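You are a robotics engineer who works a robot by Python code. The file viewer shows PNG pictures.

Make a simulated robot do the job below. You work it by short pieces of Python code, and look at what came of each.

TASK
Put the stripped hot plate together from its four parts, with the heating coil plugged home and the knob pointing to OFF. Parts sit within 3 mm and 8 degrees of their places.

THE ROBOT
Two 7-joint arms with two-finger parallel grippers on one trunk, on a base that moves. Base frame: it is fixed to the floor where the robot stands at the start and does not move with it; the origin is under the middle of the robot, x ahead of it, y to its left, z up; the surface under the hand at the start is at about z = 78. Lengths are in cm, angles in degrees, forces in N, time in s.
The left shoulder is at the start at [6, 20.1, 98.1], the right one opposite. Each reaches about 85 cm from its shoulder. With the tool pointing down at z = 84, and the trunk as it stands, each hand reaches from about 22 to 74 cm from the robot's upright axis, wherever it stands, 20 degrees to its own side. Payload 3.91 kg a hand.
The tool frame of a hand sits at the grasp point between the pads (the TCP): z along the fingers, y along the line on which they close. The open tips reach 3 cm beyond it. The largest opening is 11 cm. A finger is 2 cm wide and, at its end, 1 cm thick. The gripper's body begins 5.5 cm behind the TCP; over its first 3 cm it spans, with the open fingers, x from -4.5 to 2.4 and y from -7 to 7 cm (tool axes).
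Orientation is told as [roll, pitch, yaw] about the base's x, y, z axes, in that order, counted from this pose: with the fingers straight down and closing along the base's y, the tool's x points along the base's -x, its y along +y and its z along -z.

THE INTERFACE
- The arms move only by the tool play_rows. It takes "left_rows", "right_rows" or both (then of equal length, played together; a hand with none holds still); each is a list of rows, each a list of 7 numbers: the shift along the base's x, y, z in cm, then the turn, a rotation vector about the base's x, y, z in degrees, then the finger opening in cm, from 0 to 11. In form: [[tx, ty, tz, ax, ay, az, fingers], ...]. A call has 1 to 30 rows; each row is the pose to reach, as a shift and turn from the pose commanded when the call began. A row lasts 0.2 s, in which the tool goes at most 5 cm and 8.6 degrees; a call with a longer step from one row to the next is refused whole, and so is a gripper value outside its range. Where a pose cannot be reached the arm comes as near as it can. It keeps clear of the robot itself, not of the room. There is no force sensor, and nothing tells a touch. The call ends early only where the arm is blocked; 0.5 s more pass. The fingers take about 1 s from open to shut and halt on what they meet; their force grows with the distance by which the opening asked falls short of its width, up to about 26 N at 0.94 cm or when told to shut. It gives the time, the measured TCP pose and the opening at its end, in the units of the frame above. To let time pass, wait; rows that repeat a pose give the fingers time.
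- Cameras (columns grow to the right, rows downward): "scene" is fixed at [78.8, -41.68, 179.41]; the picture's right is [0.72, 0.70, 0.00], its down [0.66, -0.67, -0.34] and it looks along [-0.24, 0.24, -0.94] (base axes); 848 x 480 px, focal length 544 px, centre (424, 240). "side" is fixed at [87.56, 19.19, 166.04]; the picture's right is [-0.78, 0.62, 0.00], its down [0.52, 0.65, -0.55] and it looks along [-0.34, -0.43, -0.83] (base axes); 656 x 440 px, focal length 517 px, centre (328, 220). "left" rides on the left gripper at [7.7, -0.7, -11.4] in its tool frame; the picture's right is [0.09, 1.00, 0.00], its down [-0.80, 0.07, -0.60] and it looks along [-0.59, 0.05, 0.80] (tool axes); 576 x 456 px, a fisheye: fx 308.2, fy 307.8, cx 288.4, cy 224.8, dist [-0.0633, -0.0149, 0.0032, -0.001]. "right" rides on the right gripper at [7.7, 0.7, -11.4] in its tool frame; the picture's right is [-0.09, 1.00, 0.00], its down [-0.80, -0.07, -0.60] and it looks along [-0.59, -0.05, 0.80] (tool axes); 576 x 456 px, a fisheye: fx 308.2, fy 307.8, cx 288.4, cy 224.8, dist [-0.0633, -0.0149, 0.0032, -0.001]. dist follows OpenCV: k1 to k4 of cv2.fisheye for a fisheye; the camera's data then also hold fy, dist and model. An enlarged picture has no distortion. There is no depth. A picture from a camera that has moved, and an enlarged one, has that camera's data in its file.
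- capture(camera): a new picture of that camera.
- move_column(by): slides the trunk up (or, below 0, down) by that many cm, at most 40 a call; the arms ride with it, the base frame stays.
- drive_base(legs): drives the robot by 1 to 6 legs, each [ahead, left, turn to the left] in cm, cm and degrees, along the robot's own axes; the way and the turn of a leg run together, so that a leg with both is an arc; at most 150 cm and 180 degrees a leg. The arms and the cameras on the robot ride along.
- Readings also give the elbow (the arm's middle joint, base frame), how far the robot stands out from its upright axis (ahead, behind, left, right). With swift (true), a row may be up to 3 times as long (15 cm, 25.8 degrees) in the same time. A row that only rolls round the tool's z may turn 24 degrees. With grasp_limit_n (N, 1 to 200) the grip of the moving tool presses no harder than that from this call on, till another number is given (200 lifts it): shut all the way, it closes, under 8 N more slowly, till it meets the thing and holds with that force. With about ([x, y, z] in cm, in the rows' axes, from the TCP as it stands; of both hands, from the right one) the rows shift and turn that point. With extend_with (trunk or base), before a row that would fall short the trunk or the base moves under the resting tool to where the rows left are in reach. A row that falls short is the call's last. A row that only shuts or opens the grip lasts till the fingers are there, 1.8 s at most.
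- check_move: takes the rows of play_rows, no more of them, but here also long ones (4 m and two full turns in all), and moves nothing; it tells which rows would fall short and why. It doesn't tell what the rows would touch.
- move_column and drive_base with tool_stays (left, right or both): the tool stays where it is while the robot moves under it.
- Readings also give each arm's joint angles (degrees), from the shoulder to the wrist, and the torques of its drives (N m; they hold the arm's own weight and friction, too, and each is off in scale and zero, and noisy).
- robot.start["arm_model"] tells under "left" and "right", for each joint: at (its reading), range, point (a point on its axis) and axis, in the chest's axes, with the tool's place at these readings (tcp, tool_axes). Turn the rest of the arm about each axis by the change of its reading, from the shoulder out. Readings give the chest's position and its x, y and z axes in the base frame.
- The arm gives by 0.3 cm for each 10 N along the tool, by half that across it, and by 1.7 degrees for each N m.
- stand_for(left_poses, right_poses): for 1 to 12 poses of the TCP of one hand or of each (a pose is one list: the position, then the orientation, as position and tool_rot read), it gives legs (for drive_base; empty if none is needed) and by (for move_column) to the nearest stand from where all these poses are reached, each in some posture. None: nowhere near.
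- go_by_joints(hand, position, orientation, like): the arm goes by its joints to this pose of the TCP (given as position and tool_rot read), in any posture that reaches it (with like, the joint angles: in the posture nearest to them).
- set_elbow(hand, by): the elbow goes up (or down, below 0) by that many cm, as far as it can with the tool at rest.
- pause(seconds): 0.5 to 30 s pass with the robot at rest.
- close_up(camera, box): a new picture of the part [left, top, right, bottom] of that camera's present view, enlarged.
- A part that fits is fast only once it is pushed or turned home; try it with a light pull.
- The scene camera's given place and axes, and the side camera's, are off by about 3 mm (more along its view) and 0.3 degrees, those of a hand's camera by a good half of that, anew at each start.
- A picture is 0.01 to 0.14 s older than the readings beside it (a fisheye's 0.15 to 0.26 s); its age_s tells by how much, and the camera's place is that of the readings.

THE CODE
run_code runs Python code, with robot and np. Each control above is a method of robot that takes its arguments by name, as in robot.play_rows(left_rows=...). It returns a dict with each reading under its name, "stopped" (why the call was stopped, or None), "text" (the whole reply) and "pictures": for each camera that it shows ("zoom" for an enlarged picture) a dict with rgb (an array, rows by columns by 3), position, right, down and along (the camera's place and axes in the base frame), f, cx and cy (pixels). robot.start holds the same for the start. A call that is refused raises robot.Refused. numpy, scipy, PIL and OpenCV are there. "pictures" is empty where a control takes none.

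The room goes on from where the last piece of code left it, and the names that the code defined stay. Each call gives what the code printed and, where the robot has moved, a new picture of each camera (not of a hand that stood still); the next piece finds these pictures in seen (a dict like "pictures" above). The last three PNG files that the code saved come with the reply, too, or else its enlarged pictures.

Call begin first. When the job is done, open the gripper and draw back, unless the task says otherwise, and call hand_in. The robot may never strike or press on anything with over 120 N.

Request:
begin()

```text
The code runs in /workdir/runs/start0.
t: 0.0
left_position: [37.67, -1.08, 108.46]
left_tool_rot: [-0.1, 0.1, 0.1]
left_finger_gap: 10.98
left_joint angles: [-47.1, 24.4, -4.3, 82.2, -12.8, 87.4, 45.0]
left_joint torques: [-2.18, -9.56, 1.53, -7.41, 0.02, 0.01, 0.06]
left_elbow: [15.56, 21.05, 130.52]
right_position: [41.15, -36.33, 110.58]
right_tool_rot: [0.0, 0.1, 0.0]
right_finger_gap: 11.01
right_joint angles: [-2.7, 7.3, -10.2, 77.4, -18.6, 92.6, -8.7]
right_joint torques: [-3.07, -7.42, 2.15, -5.75, -0.02, 0.02, 0.03]
right_elbow: [10.24, -31.62, 129.85]
trunk travel left (down, up): [-42.5, 16.5]
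robot x, y, heading: [0.17, 0.3, -0.2]
stands out: [45.7, 28.7, 29.8, 43.3]
chest position: [0.28, -0.05, 98.12]
chest axes: [[1.0, 0.0, -0.0014], [0.0, 1.0, 0.0008], [0.0014, -0.0008, 1.0]]
at 0 s; pictures: scene, right, left, side
```

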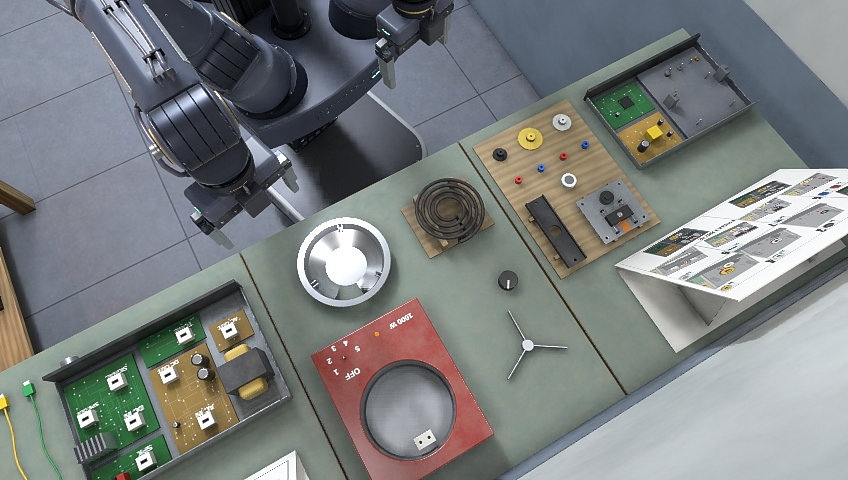

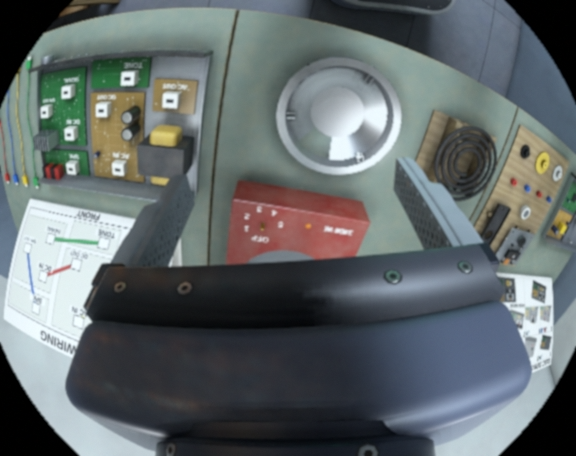

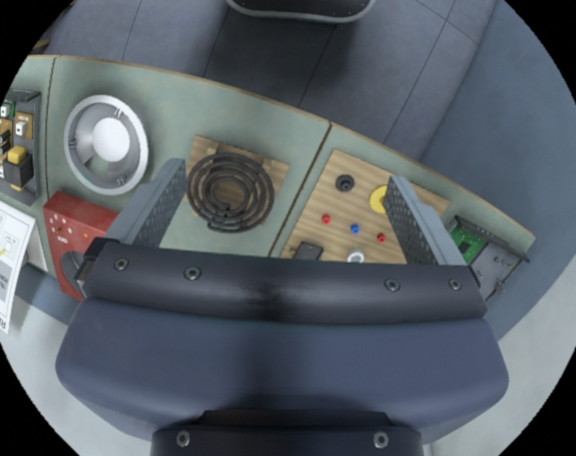

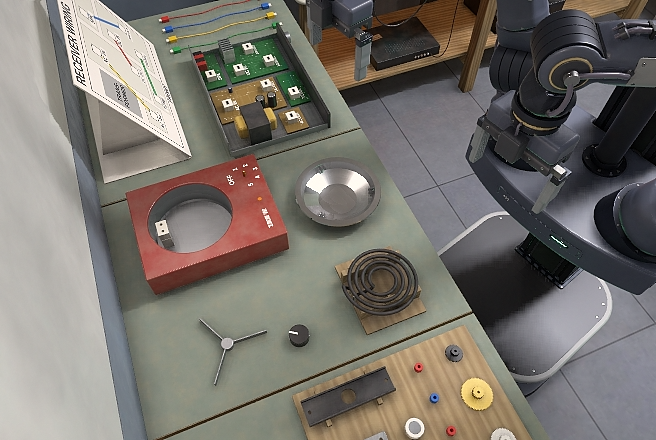

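```python
import numpy as np, cv2
from PIL import Image
print(robot.start.keys())
print(robot.start['arm_model'])
def save(p,name):
    Image.fromarray(p['rgb']).save(name)
r=robot.close_up(camera='scene',box=[300,285,510,480]); a=r['pictures']['zoom']; print({k:v for k,v in a.items() if k!='rgb'}, a['rgb'].shape); save(a,'a.png')
r=robot.close_up(camera='side',box=[115,145,305,305]); b=r['pictures']['zoom']; save(b,'b.png')
r=robot.close_up(camera='scene',box=[285,165,505,320]); c=r['pictures']['zoom']; save(c,'c.png')
```

```text
dict_keys(['stopped', 'text', 't', 'left_position', 'left_tool_rot', 'left_finger_gap', 'left_joint angles', 'left_joint torques', 'left_elbow', 'right_position', 'right_tool_rot', 'right_finger_gap', 'right_joint angles', 'right_joint torques', 'right_elbow', 'trunk travel left (down, up)', 'robot x, y, heading', 'stands out', 'chest position', 'chest axes', 'pictures', 'arm_model'])
{'left': {'at': [-47.05, 24.44, -4.34, 82.2, -12.79, 87.38, 45.03], 'range': [[-129.0, 129.0], [-84.0, 118.0], [-147.0, 147.0], [2.0, 152.0], [-164.0, 164.0], [-115.0, 115.0], [-172.0, 172.0]], 'point': [[5.88, 14.69, -15.1], [5.86, 20.22, 0.01], [8.7, 20.51, 9.74], [15.34, 21.18, 32.44], [22.39, 14.13, 32.01], [37.37, -0.87, 31.07], [37.38, -0.88, 24.07]], 'axis': [[-0.0013, 0.3436, 0.9391], [0.7323, 0.6398, -0.2331], [-0.2805, -0.0285, -0.9595], [0.6832, 0.6961, -0.2204], [-0.706, 0.7068, 0.0439], [0.7075, 0.7067, 0.0008], [-0.0018, 0.0008, 1.0]], 'slides': [False, False, False, False, False, False, False], 'tcp': [37.41, -0.89, 10.57], 'tool_axes': [[-1.0, 0.0001, -0.0018], [0.0001, 1.0, -0.0008], [0.0018, -0.0008, -1.0]]}, 'right': {'at': [-2.7, 7.26, -10.22, 77.38, -18.6, 92.62, -8.72], 'range': [[-129.0, 129.0], [-84.0, 118.0], [-147.0, 147.0], [2.0, 152.0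], [-164.0, 164.0], [-115.0, 115.0], [-172.0, 172.0]], 'point': [[5.88, -14.56, -15.08], [5.86, -20.06, 0.05], [7.13, -23.45, 9.52], [10.08, -31.35, 31.63], [19.94, -32.86, 32.1], [40.88, -36.08, 33.12], [40.9, -36.09, 26.12]], 'axis': [[0.0013, 0.3422, -0.9397], [-0.0476, 0.9386, 0.3417], [0.1249, -0.3338, 0.9343], [0.129, 0.9392, 0.3183], [0.9873, -0.1518, 0.0477], [0.152, 0.9884, -0.0003], [0.0019, -0.0006, -1.0]], 'slides': [False, False, False, False, False, False, False], 'tcp': [40.92, -36.09, 12.62], 'tool_axes': [[-1.0, 0.0003, -0.0019], [0.0003, 1.0, -0.0006], [0.0019, -0.0006, -1.0]]}}
{'position': array([ 78.8 , -41.68, 179.41]), 'right': array([0.7167, 0.6973, 0.    ]), 'down': array([ 0.6563, -0.6746, -0.3378]), 'along': array([-0.2356,  0.2421, -0.9412]), 'f': 1339.6, 'cx': 470.8, 'cy': -110.8, 'age_s': 0.095} (480, 848, 3)
at 0 s; pictures: a.png, b.png, c.png
```

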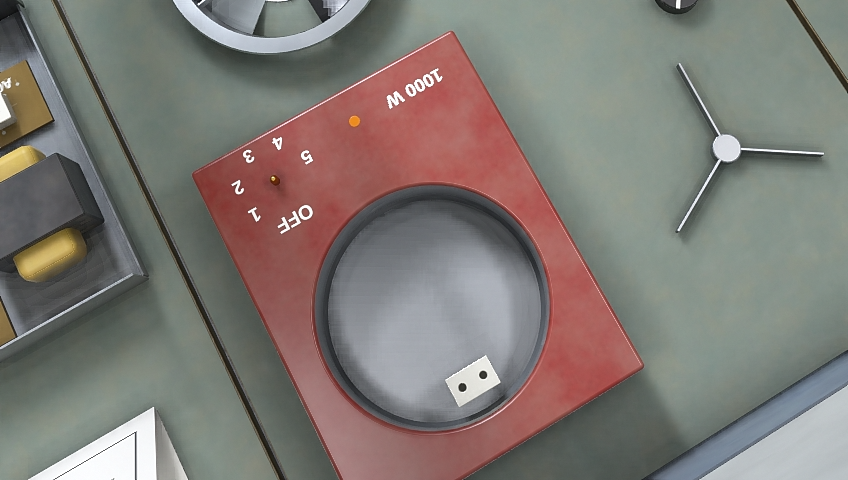

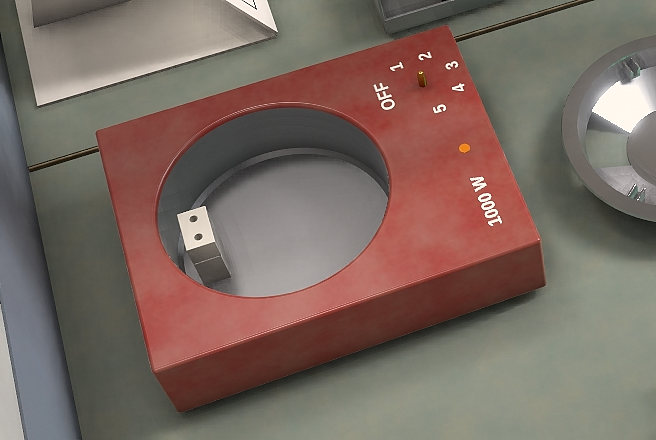

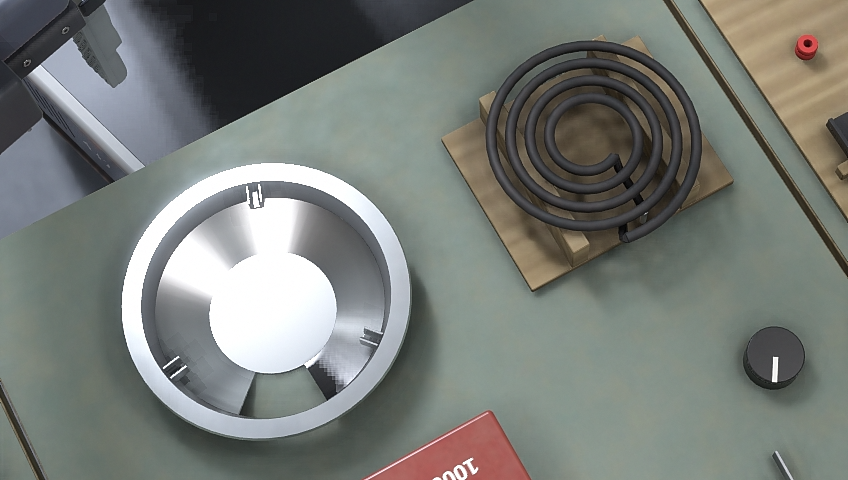

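```python
P={}
def zoom(cam,box,name=None,up=1):
    r=robot.close_up(camera=cam,box=[int(x) for x in box]); a=r['pictures']['zoom']
    if name:
        P[name]=a
        im=Image.fromarray(a['rgb'])
        im.save(name+'.png')
    return a
P['a']=a;P['b']=b;P['c']=c
zoom('side',[285,150,395,235],'sb')
zoom('side',[325,240,435,340],'sc')
zoom('scene',[390,170,520,262],'cc')
```

```text
at 0 s; pictures: sb.png, sc.png, cc.png
```

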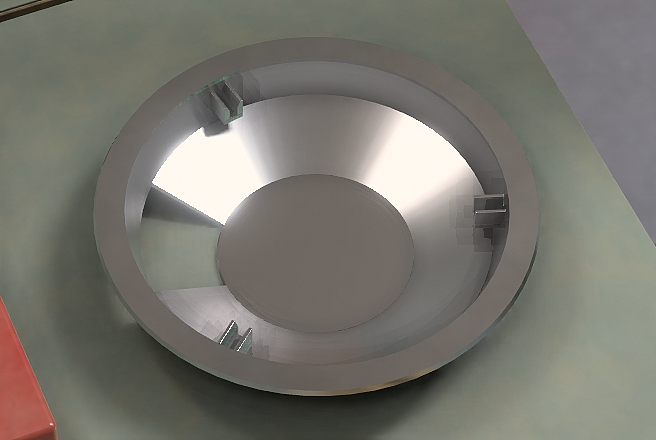

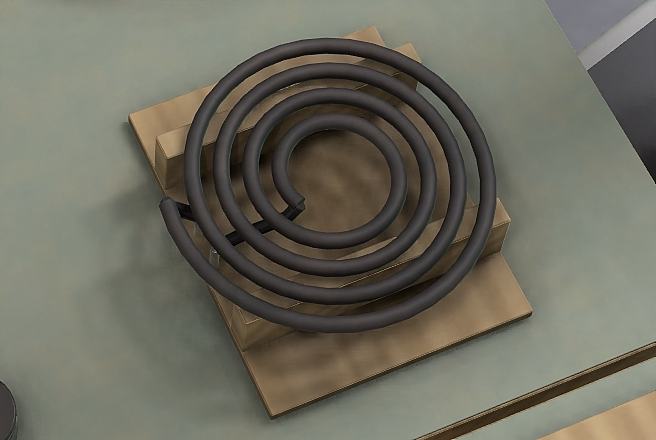

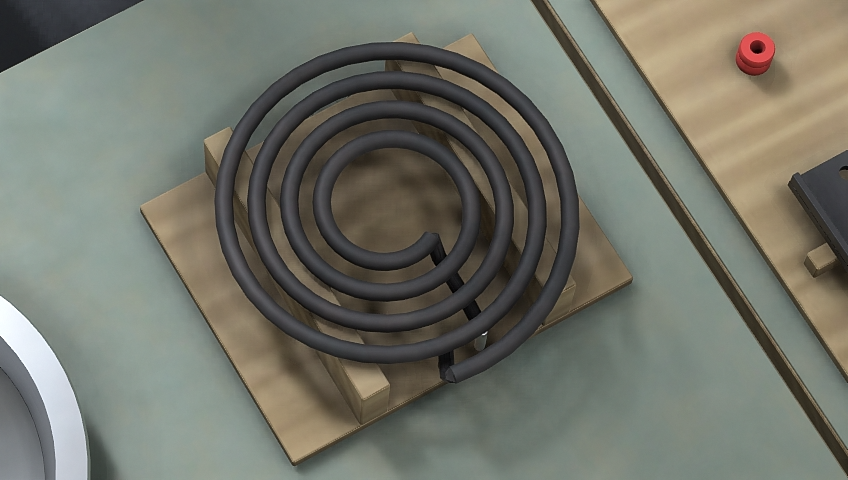

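```python
zoom('side',[185,305,320,395],'ss')
zoom('side',[215,150,275,200],'sk')
zoom('scene',[315,325,385,390],'ck')
```

```text
at 0 s; pictures: ss.png, sk.png, ck.png
```

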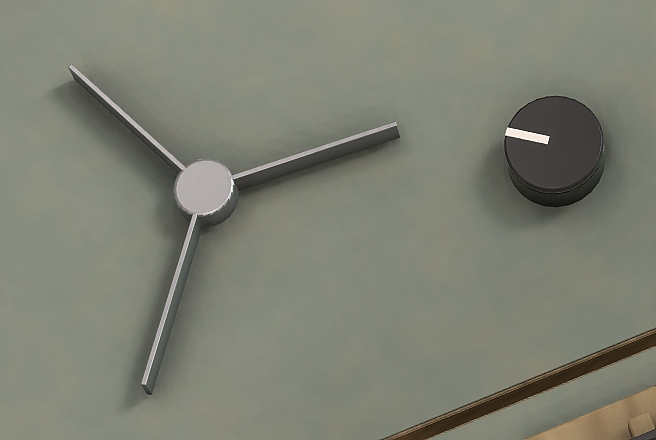

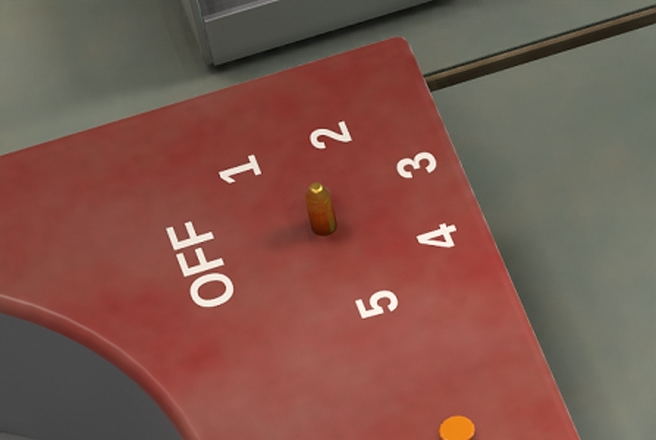

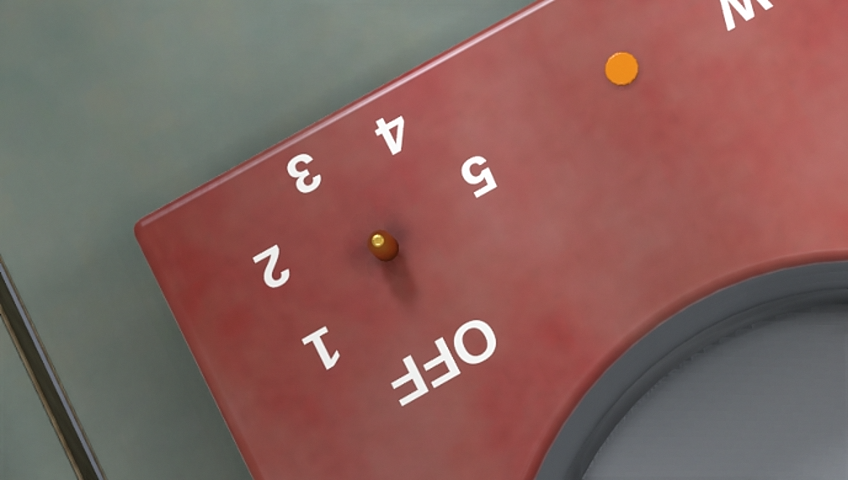

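```python
from scipy.spatial.transform import Rotation as Rot
np.set_printoptions(precision=2,suppress=True,linewidth=150)
def ray(p,u,v):
    if 'dist' in p and p.get('dist') is not None:
        K=np.array([[p['f'],0,p['cx']],[0,p.get('fy',p['f']),p['cy']],[0,0,1.]])
        q=cv2.fisheye.undistortPoints(np.array([[[u,v]]],float),K,np.array(p['dist'],float))[0,0]
        x,y=q
    else:
        x=(u-p['cx'])/p['f']; y=(v-p['cy'])/p['f']
    d=np.array(p['along'])+x*np.array(p['right'])+y*np.array(p['down'])
    return np.array(p['position'],float),d/np.linalg.norm(d)
def proj(p,X):
    X=np.atleast_2d(np.array(X,float))-np.array(p['position'])
    c=np.stack([X@np.array(p['right']),X@np.array(p['down']),X@np.array(p['along'])],1)
    if 'dist' in p and p.get('dist') is not None:
        r=np.hypot(c[:,0],c[:,1]); th=np.arctan2(r,c[:,2]); k=p['dist']
        td=th*(1+k[0]*th**2+k[1]*th**4+k[2]*th**6+k[3]*th**8)
        return np.stack([p['cx']+p['f']*td*c[:,0]/r,p['cy']+p['fy']*td*c[:,1]/r],1)
    return np.stack([p['cx']+p['f']*c[:,0]/c[:,2],p['cy']+p['f']*c[:,1]/c[:,2]],1)
def onz(p,u,v,z):
    o,d=ray(p,u,v); return o+d*(z-o[2])/d[2]
def tri(*obs):
    A=np.zeros((3,3));b=np.zeros(3);R=[]
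    for p,u,v in obs:
        if isinstance(p,str): p=P[p]
        o,d=ray(p,u,v); M=np.eye(3)-np.outer(d,d); A+=M;b+=M@o;R.append((o,M))
    X=np.linalg.solve(A,b)
    return X,np.array([np.linalg.norm(M@(X-o)) for o,M in R])
print({k:v for k,v in robot.start['pictures']['right'].items() if k!='rgb'})
print('shaft top',tri(('ck',377,240),('sk',316,187)))
print('lamp',tri(('ck',621,68),('sk',457,428)))
print('OFF',tri(('ck',445,362),('sk',200,262)))
print('hole1',tri(('a',462,387),('b',193.5,218.5)))
print('hole2',tri(('a',483,375),('b',198.5,237)))
print('corner',tri(('a',193,175),('b',449,26)),tri(('a',453,31),('b',541,237)),tri(('a',644,367),('b',153,372)))
print('hub',tri(('a',727,148),('ss',203,187)))
print('arms',tri(('a',679,64),('ss',397,124)),tri(('a',823,154),('ss',145,386)),tri(('a',678,231),('ss',71,67)))
print('knob mark',tri(('c',775,358),('ss',549,140)),tri(('c',775,382),('ss',506,131)))
print('stand',tri(('cc',632,279),('sc',271,415)),tri(('cc',294,461),('sc',129,115)))
print('coil ends',tri(('cc',433,239),('sc',298,203)),tri(('cc',449,374),('sc',167,205)))
```

```text
{'position': array([ 33.51, -35.68, 121.93]), 'right': array([0.09, 1.  , 0.  ]), 'down': array([ 0.8 , -0.07,  0.59]), 'along': array([ 0.59, -0.05, -0.8 ]), 'f': 308.2, 'cx': 288.4, 'cy': 224.8, 'fy': 307.8, 'dist': array([-0.06, -0.01,  0.  , -0.  ]), 'model': 'fisheye', 'age_s': 0.17}
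shaft top (array([ 60.27, -42.27,  85.69]), array([0.07, 0.07]))
lamp (array([ 61.21, -35.52,  84.48]), array([0.09, 0.09]))
OFF (array([ 63.14, -43.07,  84.4 ]), array([0.11, 0.11]))
hole1 (array([ 79.03, -42.85,  83.47]), array([0.09, 0.09]))
hole2 (array([ 79.5 , -41.32,  83.42]), array([0.1, 0.1]))
corner (array([ 55.62, -46.02,  83.94]), array([0.17, 0.17])) (array([ 61.56, -25.98,  84.66]), array([0.2, 0.2])) (array([ 86.85, -33.44,  84.15]), array([0.13, 0.13]))
hub (array([ 81.52, -17.11,  78.61]), array([0.12, 0.12]))
arms (array([ 74.7 , -14.77,  78.51]), array([0.16, 0.16])) (array([ 86.93, -12.39,  78.39]), array([0.14, 0.14])) (array([ 82.87, -24.18,  78.42]), array([0.13, 0.13]))
knob mark (array([ 70.83, -10.57,  79.23]), array([0.14, 0.14])) (array([ 71.86, -11.76,  79.37]), array([0.12, 0.12]))
stand (array([61.03, -3.19, 78.09]), array([0.11, 0.11])) (array([ 56.85, -17.49,  78.05]), array([0.09, 0.09]))
coil ends (array([55.28, -8.5 , 81.63]), array([0.12, 0.12])) (array([ 59.34, -11.9 ,  81.27]), array([0.04, 0.04]))
at 0 s; pictures: none, as the robot has not moved
```

```python
S0=robot.start['pictures']
def ortho(p,z,x0,x1,y0,y1,s=20,name=None,grid=5):
    # picture: up = +x, left = +y
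    xs=np.arange(x1,x0,-1/s); ys=np.arange(y1,y0,-1/s)
    X,Y=np.meshgrid(xs,ys,indexing='ij')
    uv=proj(p,np.stack([X.ravel(),Y.ravel(),np.full(X.size,z)],1)).astype(np.float32)
    im=cv2.remap(p['rgb'],uv[:,0].reshape(X.shape),uv[:,1].reshape(X.shape),cv2.INTER_CUBIC).copy()
    if grid:
        ov=im.copy()
        for x in np.arange(np.ceil(x0/grid)*grid,x1,grid):
            r=int(round((x1-x)*s)); cv2.line(ov,(0,r),(im.shape[1],r),(0,255,255),1)
        for y in np.arange(np.ceil(y0/grid)*grid,y1,grid):
            c=int(round((y1-y)*s)); cv2.line(ov,(c,0),(c,im.shape[0]),(0,255,255),1)
        im=cv2.addWeighted(im,0.7,ov,0.3,0)
        for x in np.arange(np.ceil(x0/grid)*grid,x1,grid):
            r=int(round((x1-x)*s)); cv2.putText(im,'%g'%x,(2,r-2),0,0.4,(255,255,0),1)
        for y in np.arange(np.ceil(y0/grid)*grid,y1,grid):
            c=int(round((y1-y)*s)); cv2.putText(im,'%g'%y,(c+2,12),0,0.4,(255,255,0),1)
    if name: Image.fromarray(im).save(name+'.png')
    return im
ortho(S0['scene'],77.5,20,105,-85,30,s=9,name='o1',grid=10);
ortho(S0['side'],77.5,20,105,-85,30,s=9,name='o2',grid=10);
print(tri((S0['scene'],461,144),(S0['side'],472,312)), tri((S0['scene'],239,255),(S0['side'],360,128)), tri((S0['scene'],626,394),(S0['side'],152,438)))
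```

```text
(array([43.58,  5.45, 78.09]), array([0.43, 0.43])) (array([ 28.7 , -43.1 ,  76.63]), array([0.21, 0.21])) (array([ 99.49, -11.41,  78.25]), array([0.39, 0.39]))
at 0 s; pictures: o1.png, o2.png
```

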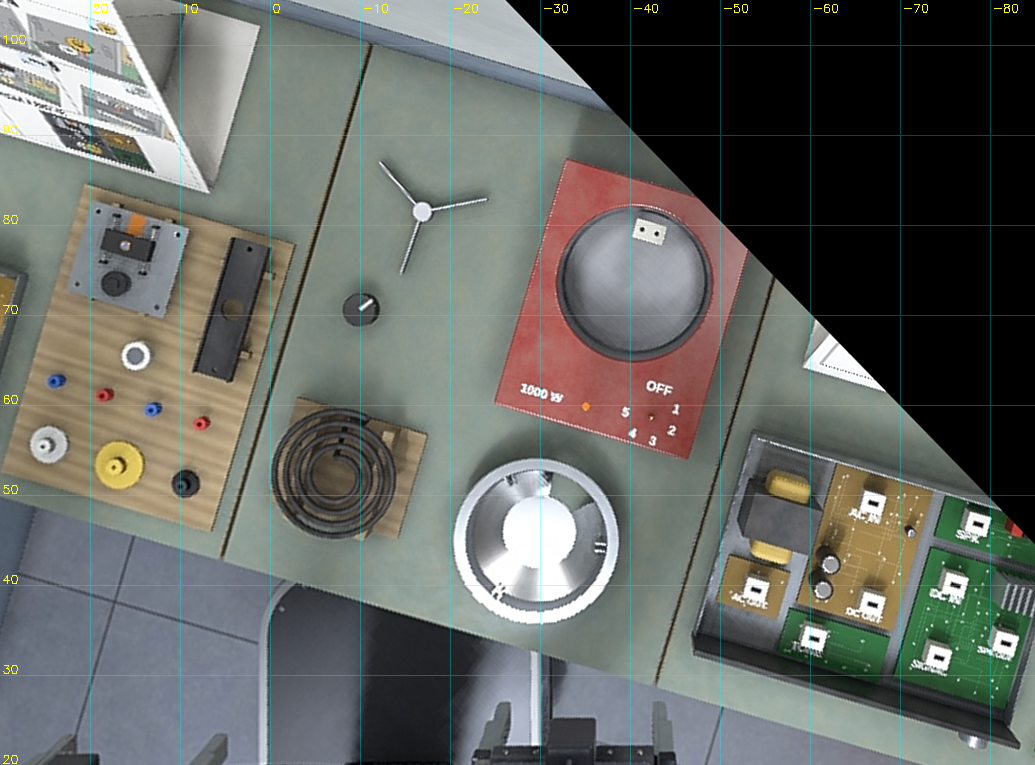

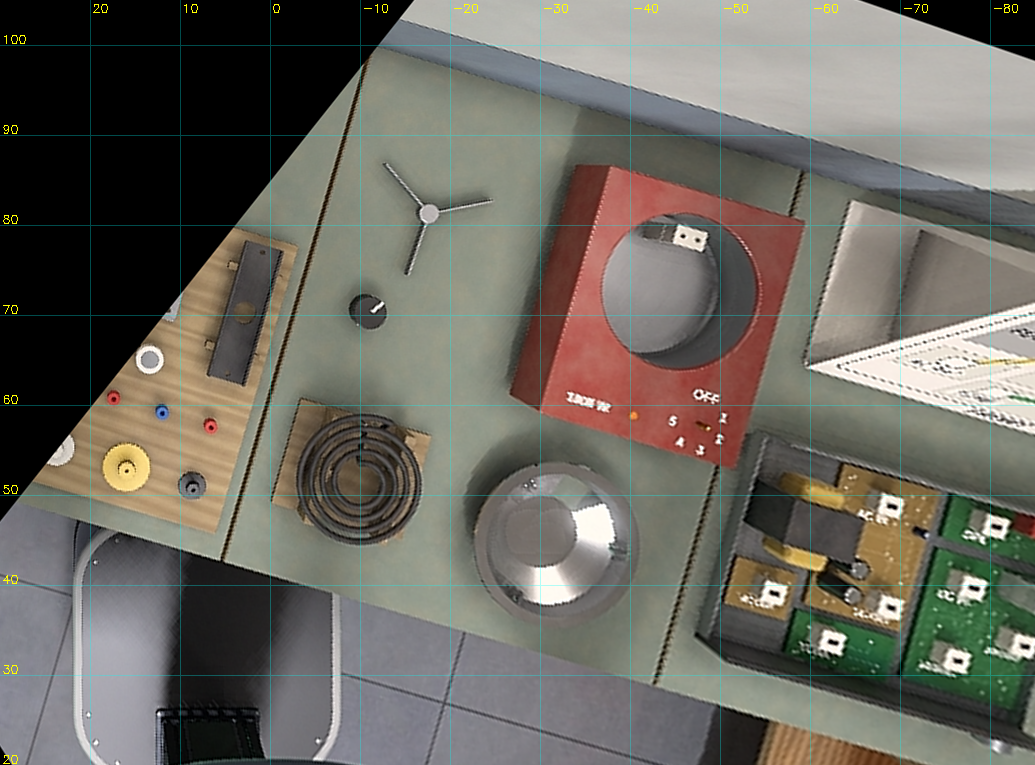

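```python
poses=[[74,-40.5,86,0,0,-16.5],[79,-42,88,0,0,-16.5],[81.5,-17,80,0,0,-16.5],[70.8,-10.5,81,0,0,-16.5],[53,-8.5,84,0,0,-16.5],[46,-30,84,0,0,-16.5],[60.3,-42.3,88,0,0,-16.5],[74,-40.5,100,0,0,-16.5]]
r=robot.stand_for(right_poses=poses); print(r['text'])
zoom('scene',[200,0,480,230],'rb');zoom('side',[420,100,656,420],'rb2');
```

```text
legs: [[22.5, 0.0, 0.0]]
by: 10.0
at 0 s; pictures: scene, side, rb.png, rb2.png
```

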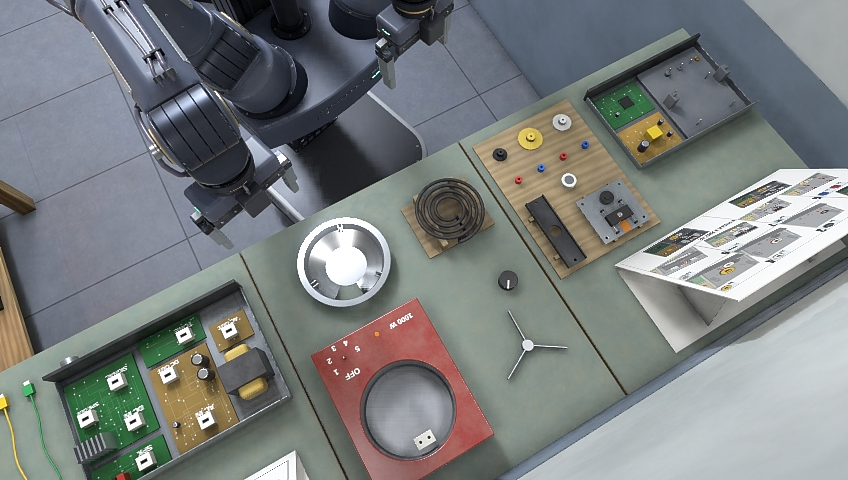

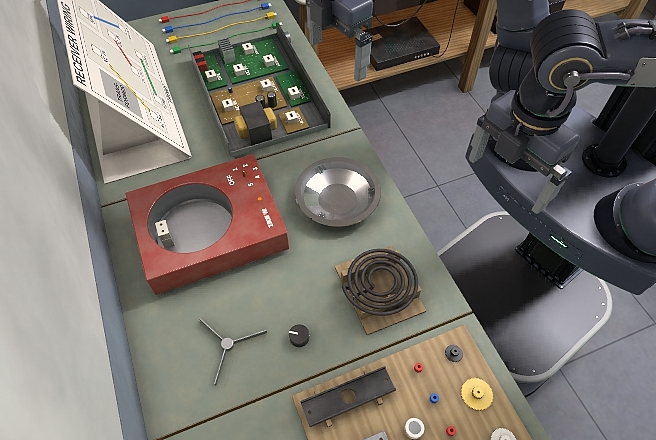

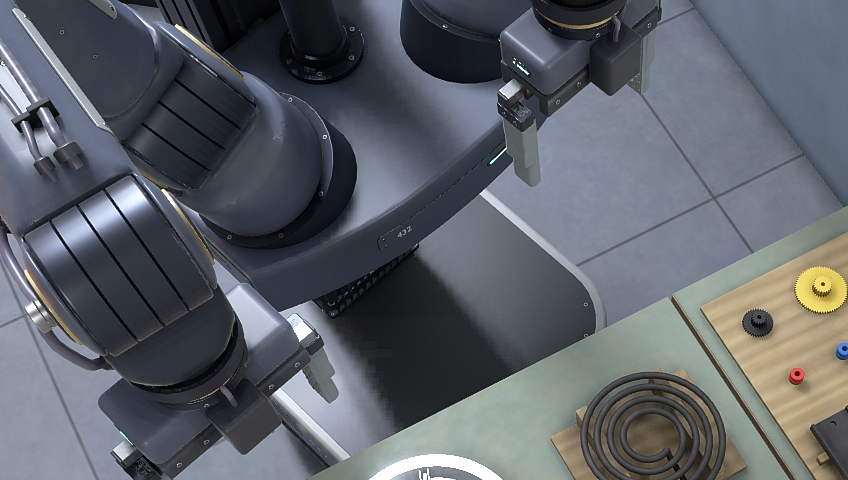

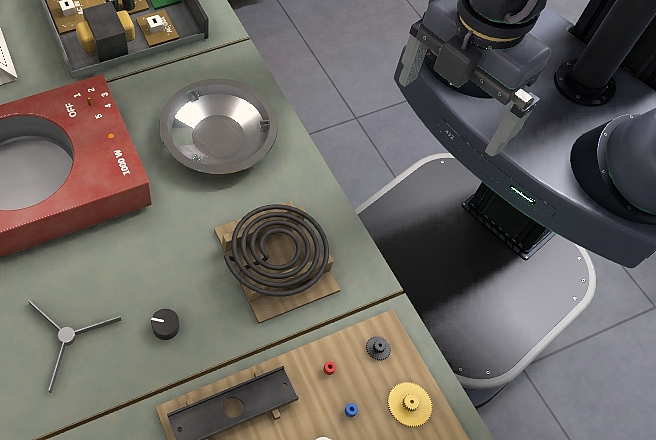

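```python
print('432',tri(('rb',404,232),('rb2',449,133)))
print('led',tri(('rb',495,159),('rb2',513,190)))
print('base screw',tri(('rb',586,336),('rb2',460,370)),tri(('rb',586,304),('rb2',489,371)))
for z in (70,75,80): print(onz(P['rb'],400,270,z), onz(P['rb2'],440,150,z))
```

```text
432 (array([17.78, -8.24, 77.38]), array([0.09, 0.09]))
led (array([18.37,  4.5 , 77.6 ]), array([0.07, 0.07]))
base screw (array([19.86, 15.91, 24.72]), array([0.11, 0.11])) (array([16.13, 19.6 , 25.58]), array([0.31, 0.31]))
[16.76 -9.47 70.  ] [15.68 -9.14 70.  ]
[ 19.59 -10.94  75.  ] [19.42 -7.66 75.  ]
[ 22.43 -12.41  80.  ] [23.16 -6.19 80.  ]
at 0 s; pictures: none, as the robot has not moved
```

```python
print(onz(S0['scene'],520,75,0),onz(S0['scene'],460,0,0))
r=robot.move_column(by=6); 
r=robot.drive_base(legs=[[0,0,-16.3],[0,7,0],[16,0,0]]); print(r['text'])
```

```text
[12.89 80.16  0.  ] [-29.36  90.97  -0.  ]
t: 4.6
left_position: [53.34, -9.29, 114.43]
left_tool_rot: [0.1, 0.2, -16.2]
left_finger_gap: 10.98
left_joint angles: [-47.2, 24.5, -4.6, 82.2, -12.7, 87.4, 44.9]
left_joint torques: [-2.3, -9.61, 1.48, -7.45, 0.03, 0.05, 0.07]
left_elbow: [37.9, 17.98, 136.39]
right_position: [46.89, -44.06, 116.34]
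right_tool_rot: [0.1, 0.1, -16.2]
right_finger_gap: 11.01
right_joint angles: [-3.3, 7.4, -11.1, 77.4, -18.4, 92.6, -8.9]
right_joint torques: [-2.91, -7.79, 2.04, -5.82, -0.02, 0.07, 0.02]
right_elbow: [18.45, -30.98, 135.83]
trunk travel left (down, up): [-48.5, 10.5]
robot x, y, heading: [17.59, 2.28, -16.1]
stands out: [45.8, 28.7, 29.8, 43.3]
chest position: [17.37, 2.04, 104.17]
chest axes: [[0.9605, -0.2781, -0.0018], [0.2781, 0.9605, 0.0008], [0.0015, -0.0013, 1.0]]
at 5 s; pictures: scene, right, left, side
```

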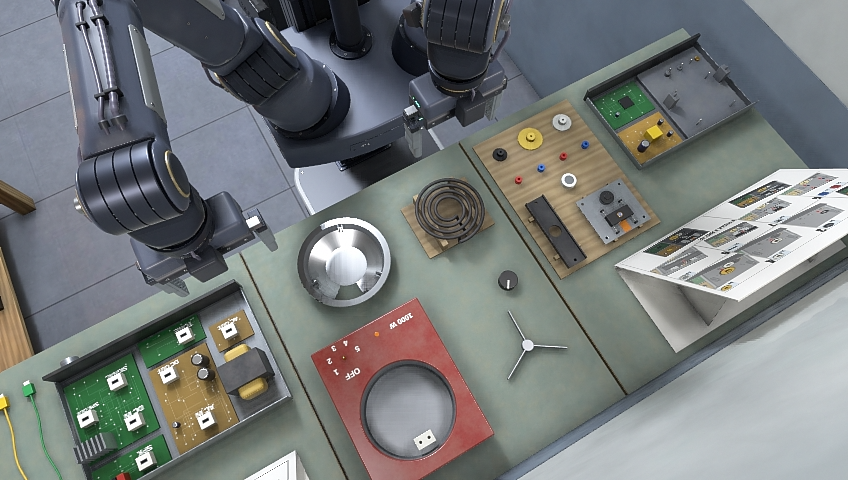

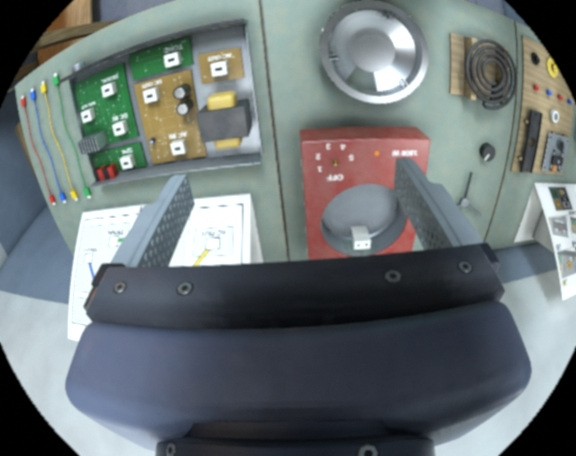

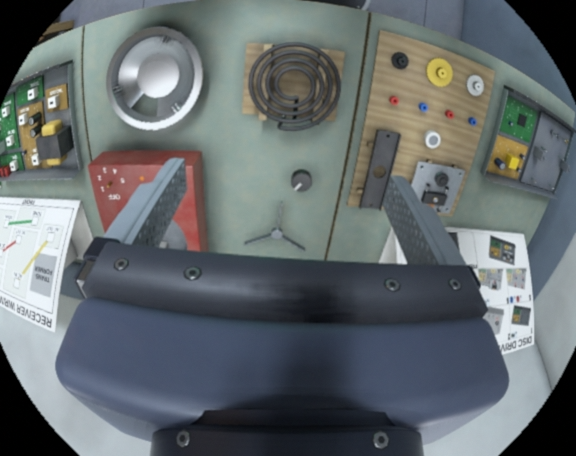

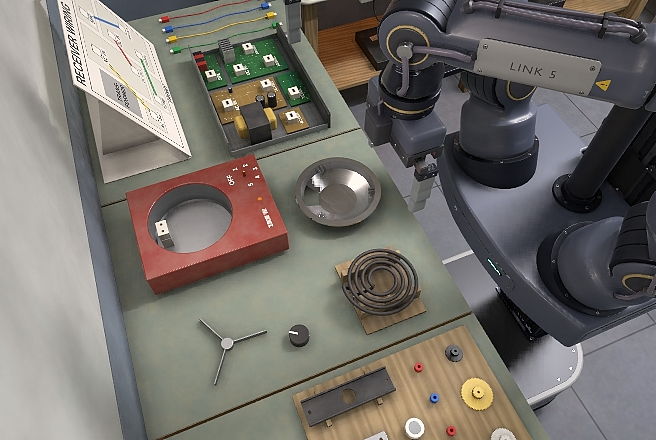

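```python
R0=np.diag([-1.,1,-1])
def Rm(rpy): return Rot.from_euler('xyz',rpy,degrees=True).as_matrix()@R0
def rpy_of(R): return Rot.from_matrix(R@R0.T).as_euler('xyz',degrees=True)
LAST={'r':r}
GRIP={'left':11.0,'right':11.0}
def pose(h):
    r=LAST['r']; return np.array(r[h+'_position'],float),np.array(r[h+'_tool_rot'],float)
CMD={h:(pose(h)[0].copy(),Rm(pose(h)[1])) for h in ('left','right')}
def sync(h): CMD[h]=(pose(h)[0].copy(),Rm(pose(h)[1]))
def mkrows(h,pos,rpy,grip,step,astep):
    p0,Rc=CMD[h]
    d=np.array(pos,float)-p0 if pos is not None else np.zeros(3)
    Rt=Rm(rpy) if rpy is not None else Rc
    rv=Rot.from_matrix(Rt@Rc.T).as_rotvec(degrees=True)
    n=int(max(1,np.ceil(np.linalg.norm(d)/step),np.ceil(np.linalg.norm(rv)/astep)))
    return d,rv,n
def go(h,pos=None,rpy=None,grip=None,step=3.0,astep=6.0,quiet=False,hold=0,**kw):
    if grip is not None: GRIP[h]=grip
    d,rv,n=mkrows(h,pos,rpy,grip,step,astep)
    done=0
    while done<n:
        m=min(30-hold,n-done)
        rows=[list(d*(i+1)/n)+list(rv*(i+1)/n)+[GRIP[h]] for i in range(m)]
        if done+m==n: rows+=[rows[-1]]*hold
        rows=[[float(x) for x in q] for q in rows]
        r=robot.play_rows(**{h+'_rows':rows},**kw); LAST['r']=r
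        p0,Rc=CMD[h]
        CMD[h]=(p0+d*m/n,Rot.from_rotvec(rv*m/n,degrees=True).as_matrix()@Rc)
        done+=m
        if r['stopped']:
            print('STOPPED',r['stopped']); print(r['text']); sync(h); return r
    if not quiet: print(h,'cmd',CMD[h][0],rpy_of(CMD[h][1]),'| at',pose(h)[0],pose(h)[1],'gap',r[h+'_finger_gap'],'t',r['t'])
    return r
def rel(h,d,**kw): return go(h,CMD[h][0]+np.array(d,float),**kw)
def chk(h,pos,rpy):
    d,rv,n=mkrows(h,pos,rpy,None,3,6)
    r=robot.check_move(**{h+'_rows':[[float(x) for x in list(d)+list(rv)+[GRIP[h]]]]}); print(r['text'])
TH=-16.4
U=np.array([np.cos(np.radians(TH)),np.sin(np.radians(TH)),0]); V=np.array([-U[1],U[0],0]); Z=np.array([0,0,1.])
def W(u,v,z): return u*U+v*V+z*Z
def T(X): X=np.array(X); return np.stack([X@U,X@V,X@Z],-1)
def cap(cam,name):
    r=robot.capture(camera=cam); P[name]=r['pictures'][cam]; save(P[name],name+'.png'); return P[name]
print(T(pose('right')[0]),T(pose('left')[0]))
go('right',W(54,-16,96),[0,0,TH])
go('left',W(52,12,108),[0,0,TH])
```

```text
[ 57.42 -29.03 116.34] [ 53.79   6.15 114.43]
right cmd [ 47.29 -30.6   96.  ] [  0.    0.  -16.4] | at [ 47.24 -30.64  96.38] [  0.1   0.1 -16.2] gap 11.01 t 7.5
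left cmd [ 53.27  -3.17 108.  ] [  0.    0.  -16.4] | at [ 53.21  -3.06 108.07] [  0.1   0.1 -16.1] gap 10.98 t 9.3
at 9 s; pictures: scene, right, left, side
```

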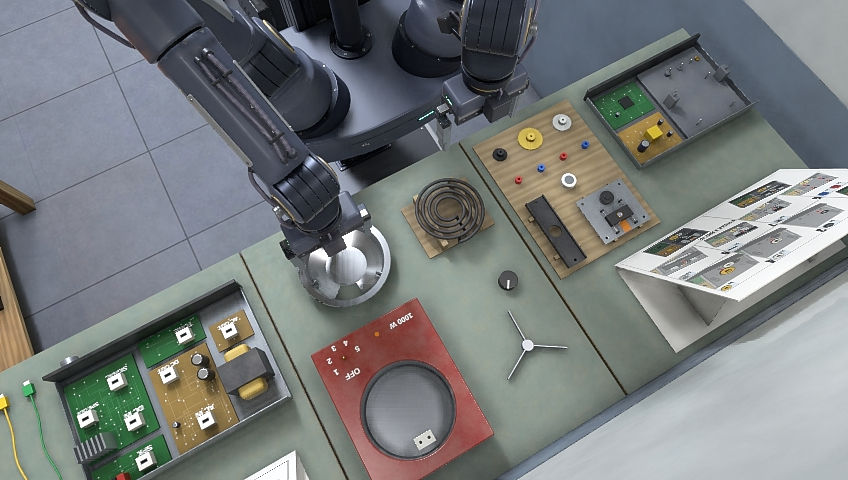

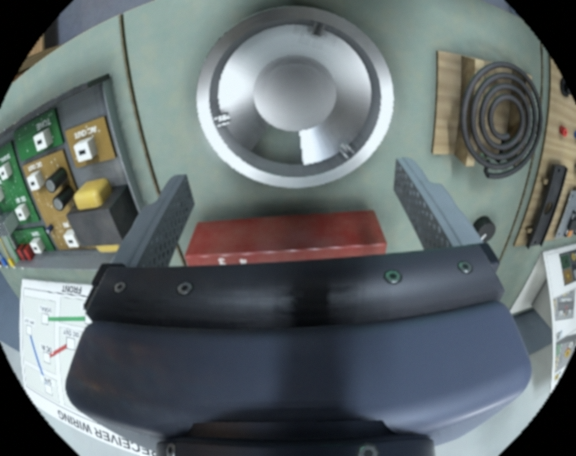

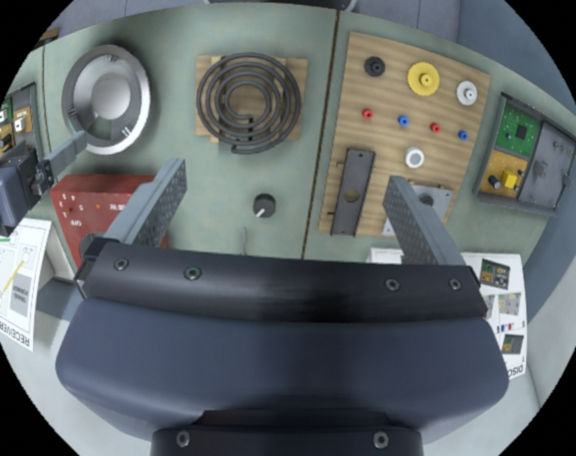

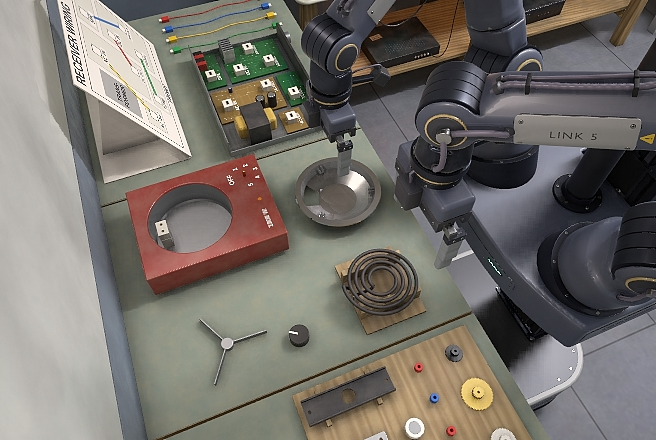

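```python
zoom('right',[185,0,405,195],'rb1')
zoom('right',[420,40,560,190],'rc1')
zoom('left',[185,45,315,160],'lc1')
print({k:v for k,v in P['rb1'].items() if k!='rgb'})
```

```text
{'position': array([ 40.17, -27.92, 107.83]), 'right': array([0.36, 0.93, 0.  ]), 'down': array([ 0.75, -0.29,  0.59]), 'along': array([ 0.55, -0.21, -0.8 ]), 'f': 564.9, 'cx': 267.3, 'cy': 613.1, 'age_s': 0.188}
at 9 s; pictures: rb1.png, rc1.png, lc1.png
```

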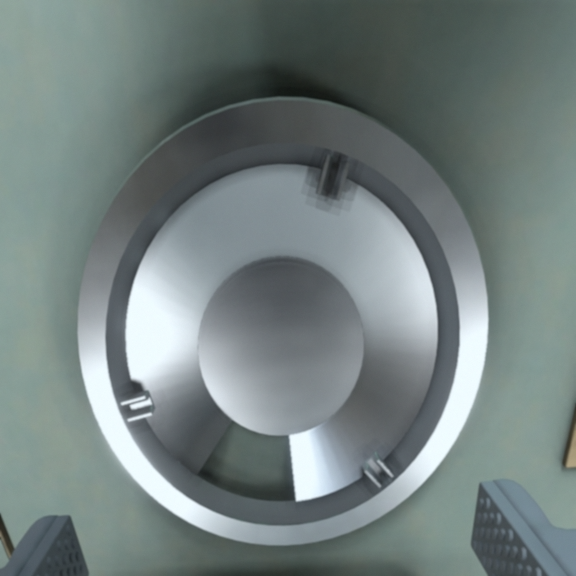

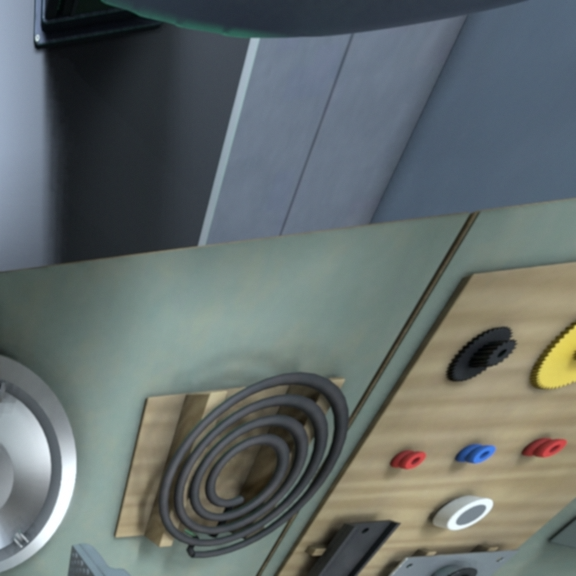

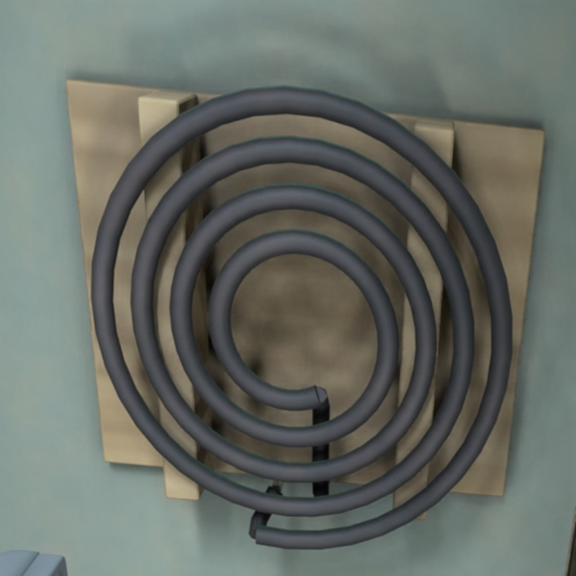

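```python
np.set_printoptions(precision=3)
P['R0']=seen['right'];P['L0']=seen['left']
chk('right',W(80,-18,95),[0,0,TH])
go('right',W(80,-18,95),[0,0,TH])
cap('right','R1')
zoom('right',[190,20,400,260],'rp1')
```

```text
every row is in reach
right cmd [ 71.663 -39.855  95.   ] [  0.    0.  -16.4] | at [ 71.76 -39.8   95.27] [  0.1   0.3 -16.2] gap 11.01 t 11.6
at 12 s; pictures: scene, right, side, R1.png, rp1.png
```

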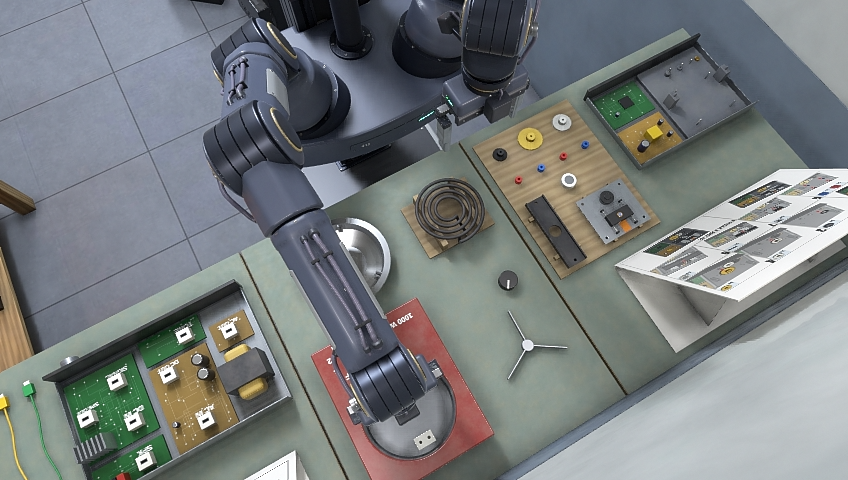

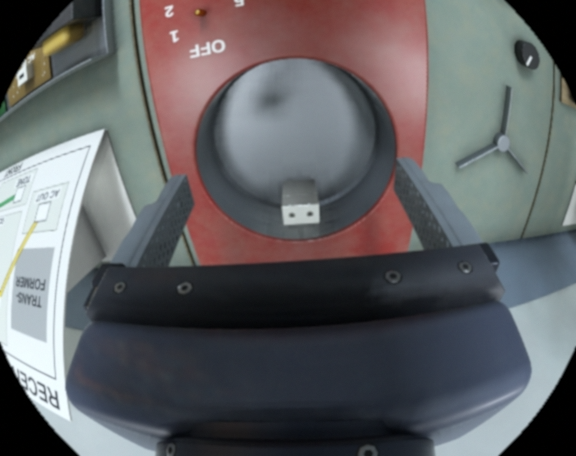

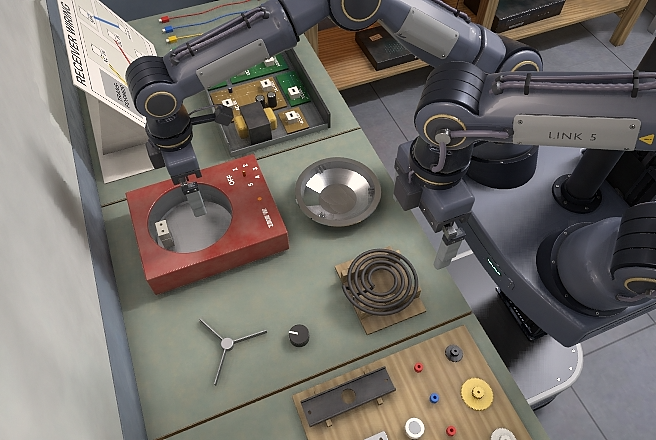

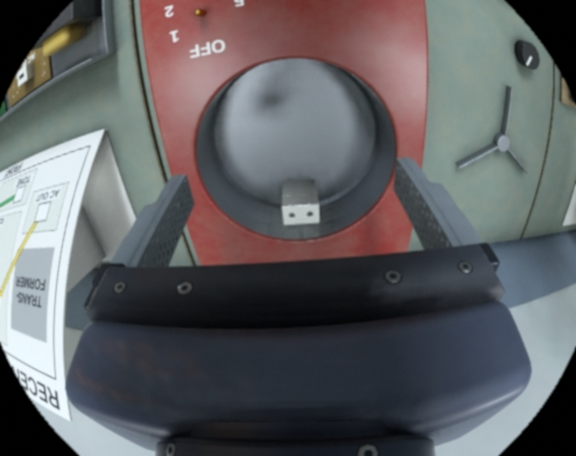

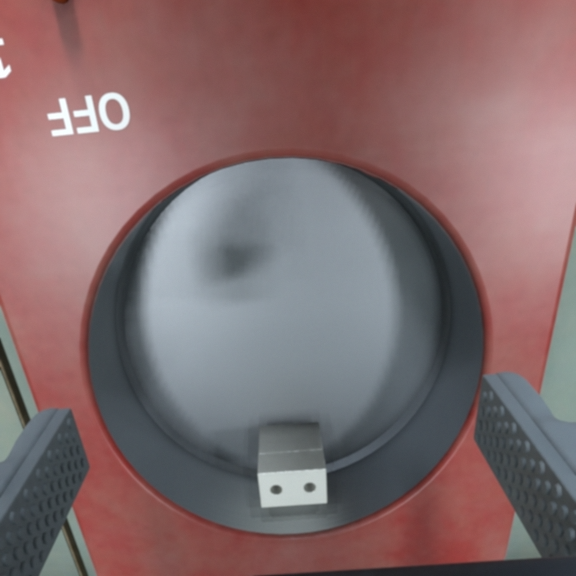

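```python
FE={'lamp':[61.21,-35.52,84.4],'O':None,'h1':[79.03,-42.85,83.45],'h2':[79.5,-41.32,83.45],'hub':[81.52,-17.11,78.6]}
FE['O']=list(tri(('ck',474,342),('sk',211,291))[0]); print(FE['O'])
def zat(cam,X,half=2.0,name=None,base=None):
    p=base if base is not None else robot.capture(camera=cam)['pictures'][cam]
    X=np.array(X,float); uv=proj(p,X)[0]
    dist=np.linalg.norm(X-p['position']); h=max(half/dist*p['f'],12)
    H,Wd=p['rgb'].shape[:2]
    box=[max(0,uv[0]-h),max(0,uv[1]-h),min(Wd,uv[0]+h),min(H,uv[1]+h)]
    if box[2]-box[0]<10 or box[3]-box[1]<10: return None
    return zoom(cam,box,name)
VIEWS=[]
def patch(p,X,half=1.2,s=60):
    return ortho(p,X[2],X[0]-half,X[0]+half,X[1]-half,X[1]+half,s=s,grid=0)[:int(2*half*s),:int(2*half*s)]
def view(cam,keys=None):
    p=robot.capture(camera=cam)['pictures'][cam]
    v={'cam':cam,'full':p,'z':{}}
    if cam in('left','right'): v['pose']=pose(cam)
    for k in (keys or FE):
        try: z=zat(cam,FE[k],base=p)
        except robot.Refused as e: z=None
        v['z'][k]=z
    VIEWS.append(v); return v
view('right')
for u,v,z,yaw,pitch in [(74,-17,97,0,0),(79,-15,97,35,0),(79,-19,97,-35,0),(76,-10,100,-70,0),(76,-20,100,60,0)]:
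    go('right',W(u,v,z),[0,pitch,TH+yaw]); view('right')
go('right',W(54,-24,108),[0,0,TH]); view('right'); view('scene'); view('side')
def sheet():
    rows=[]
    for v in VIEWS:
        rows.append(np.vstack([patch(v['z'][k],FE[k],s=50) if v['z'].get(k) is not None else np.zeros((120,120,3),np.uint8) for k in FE]))
    Image.fromarray(np.hstack(rows)).save('sheet.png')
sheet()
```

```text
[np.float64(63.31441974291952), np.float64(-42.30354106771139), np.float64(84.27141279113451)]
right cmd [ 66.189 -37.202  97.   ] [  0.    0.  -16.4] | at [ 66.09 -37.24  97.33] [  0.   -0.1 -16.3] gap 11.01 t 12.6
right cmd [ 71.551 -36.695  97.   ] [ 0.   0.  18.6] | at [ 71.5  -36.61  97.3 ] [ 0.1  0.3 18.5] gap 11.01 t 14.1
right cmd [ 70.421 -40.532  97.   ] [  0.    0.  -51.4] | at [ 70.33 -40.59  97.26] [ -0.2   0.2 -51.5] gap 11.01 t 16.9
right cmd [ 70.084 -31.051 100.   ] [  0.    0.  -86.4] | at [ 69.85 -30.95 100.36] [ -0.3  -0.1 -86.3] gap 11.01 t 18.6
right cmd [ 67.261 -40.644 100.   ] [ 0.   0.  43.6] | at [ 67.09 -40.69 100.07] [ 0.2 -0.1 43.6] gap 11.01 t 23.5
right cmd [ 45.027 -38.27  108.   ] [  0.    0.  -16.4] | at [ 45.01 -38.29 108.25] [  0.2  -0.3 -16.5] gap 11.01 t 26.1
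at 26 s; pictures: scene, right, side, sheet.png
```

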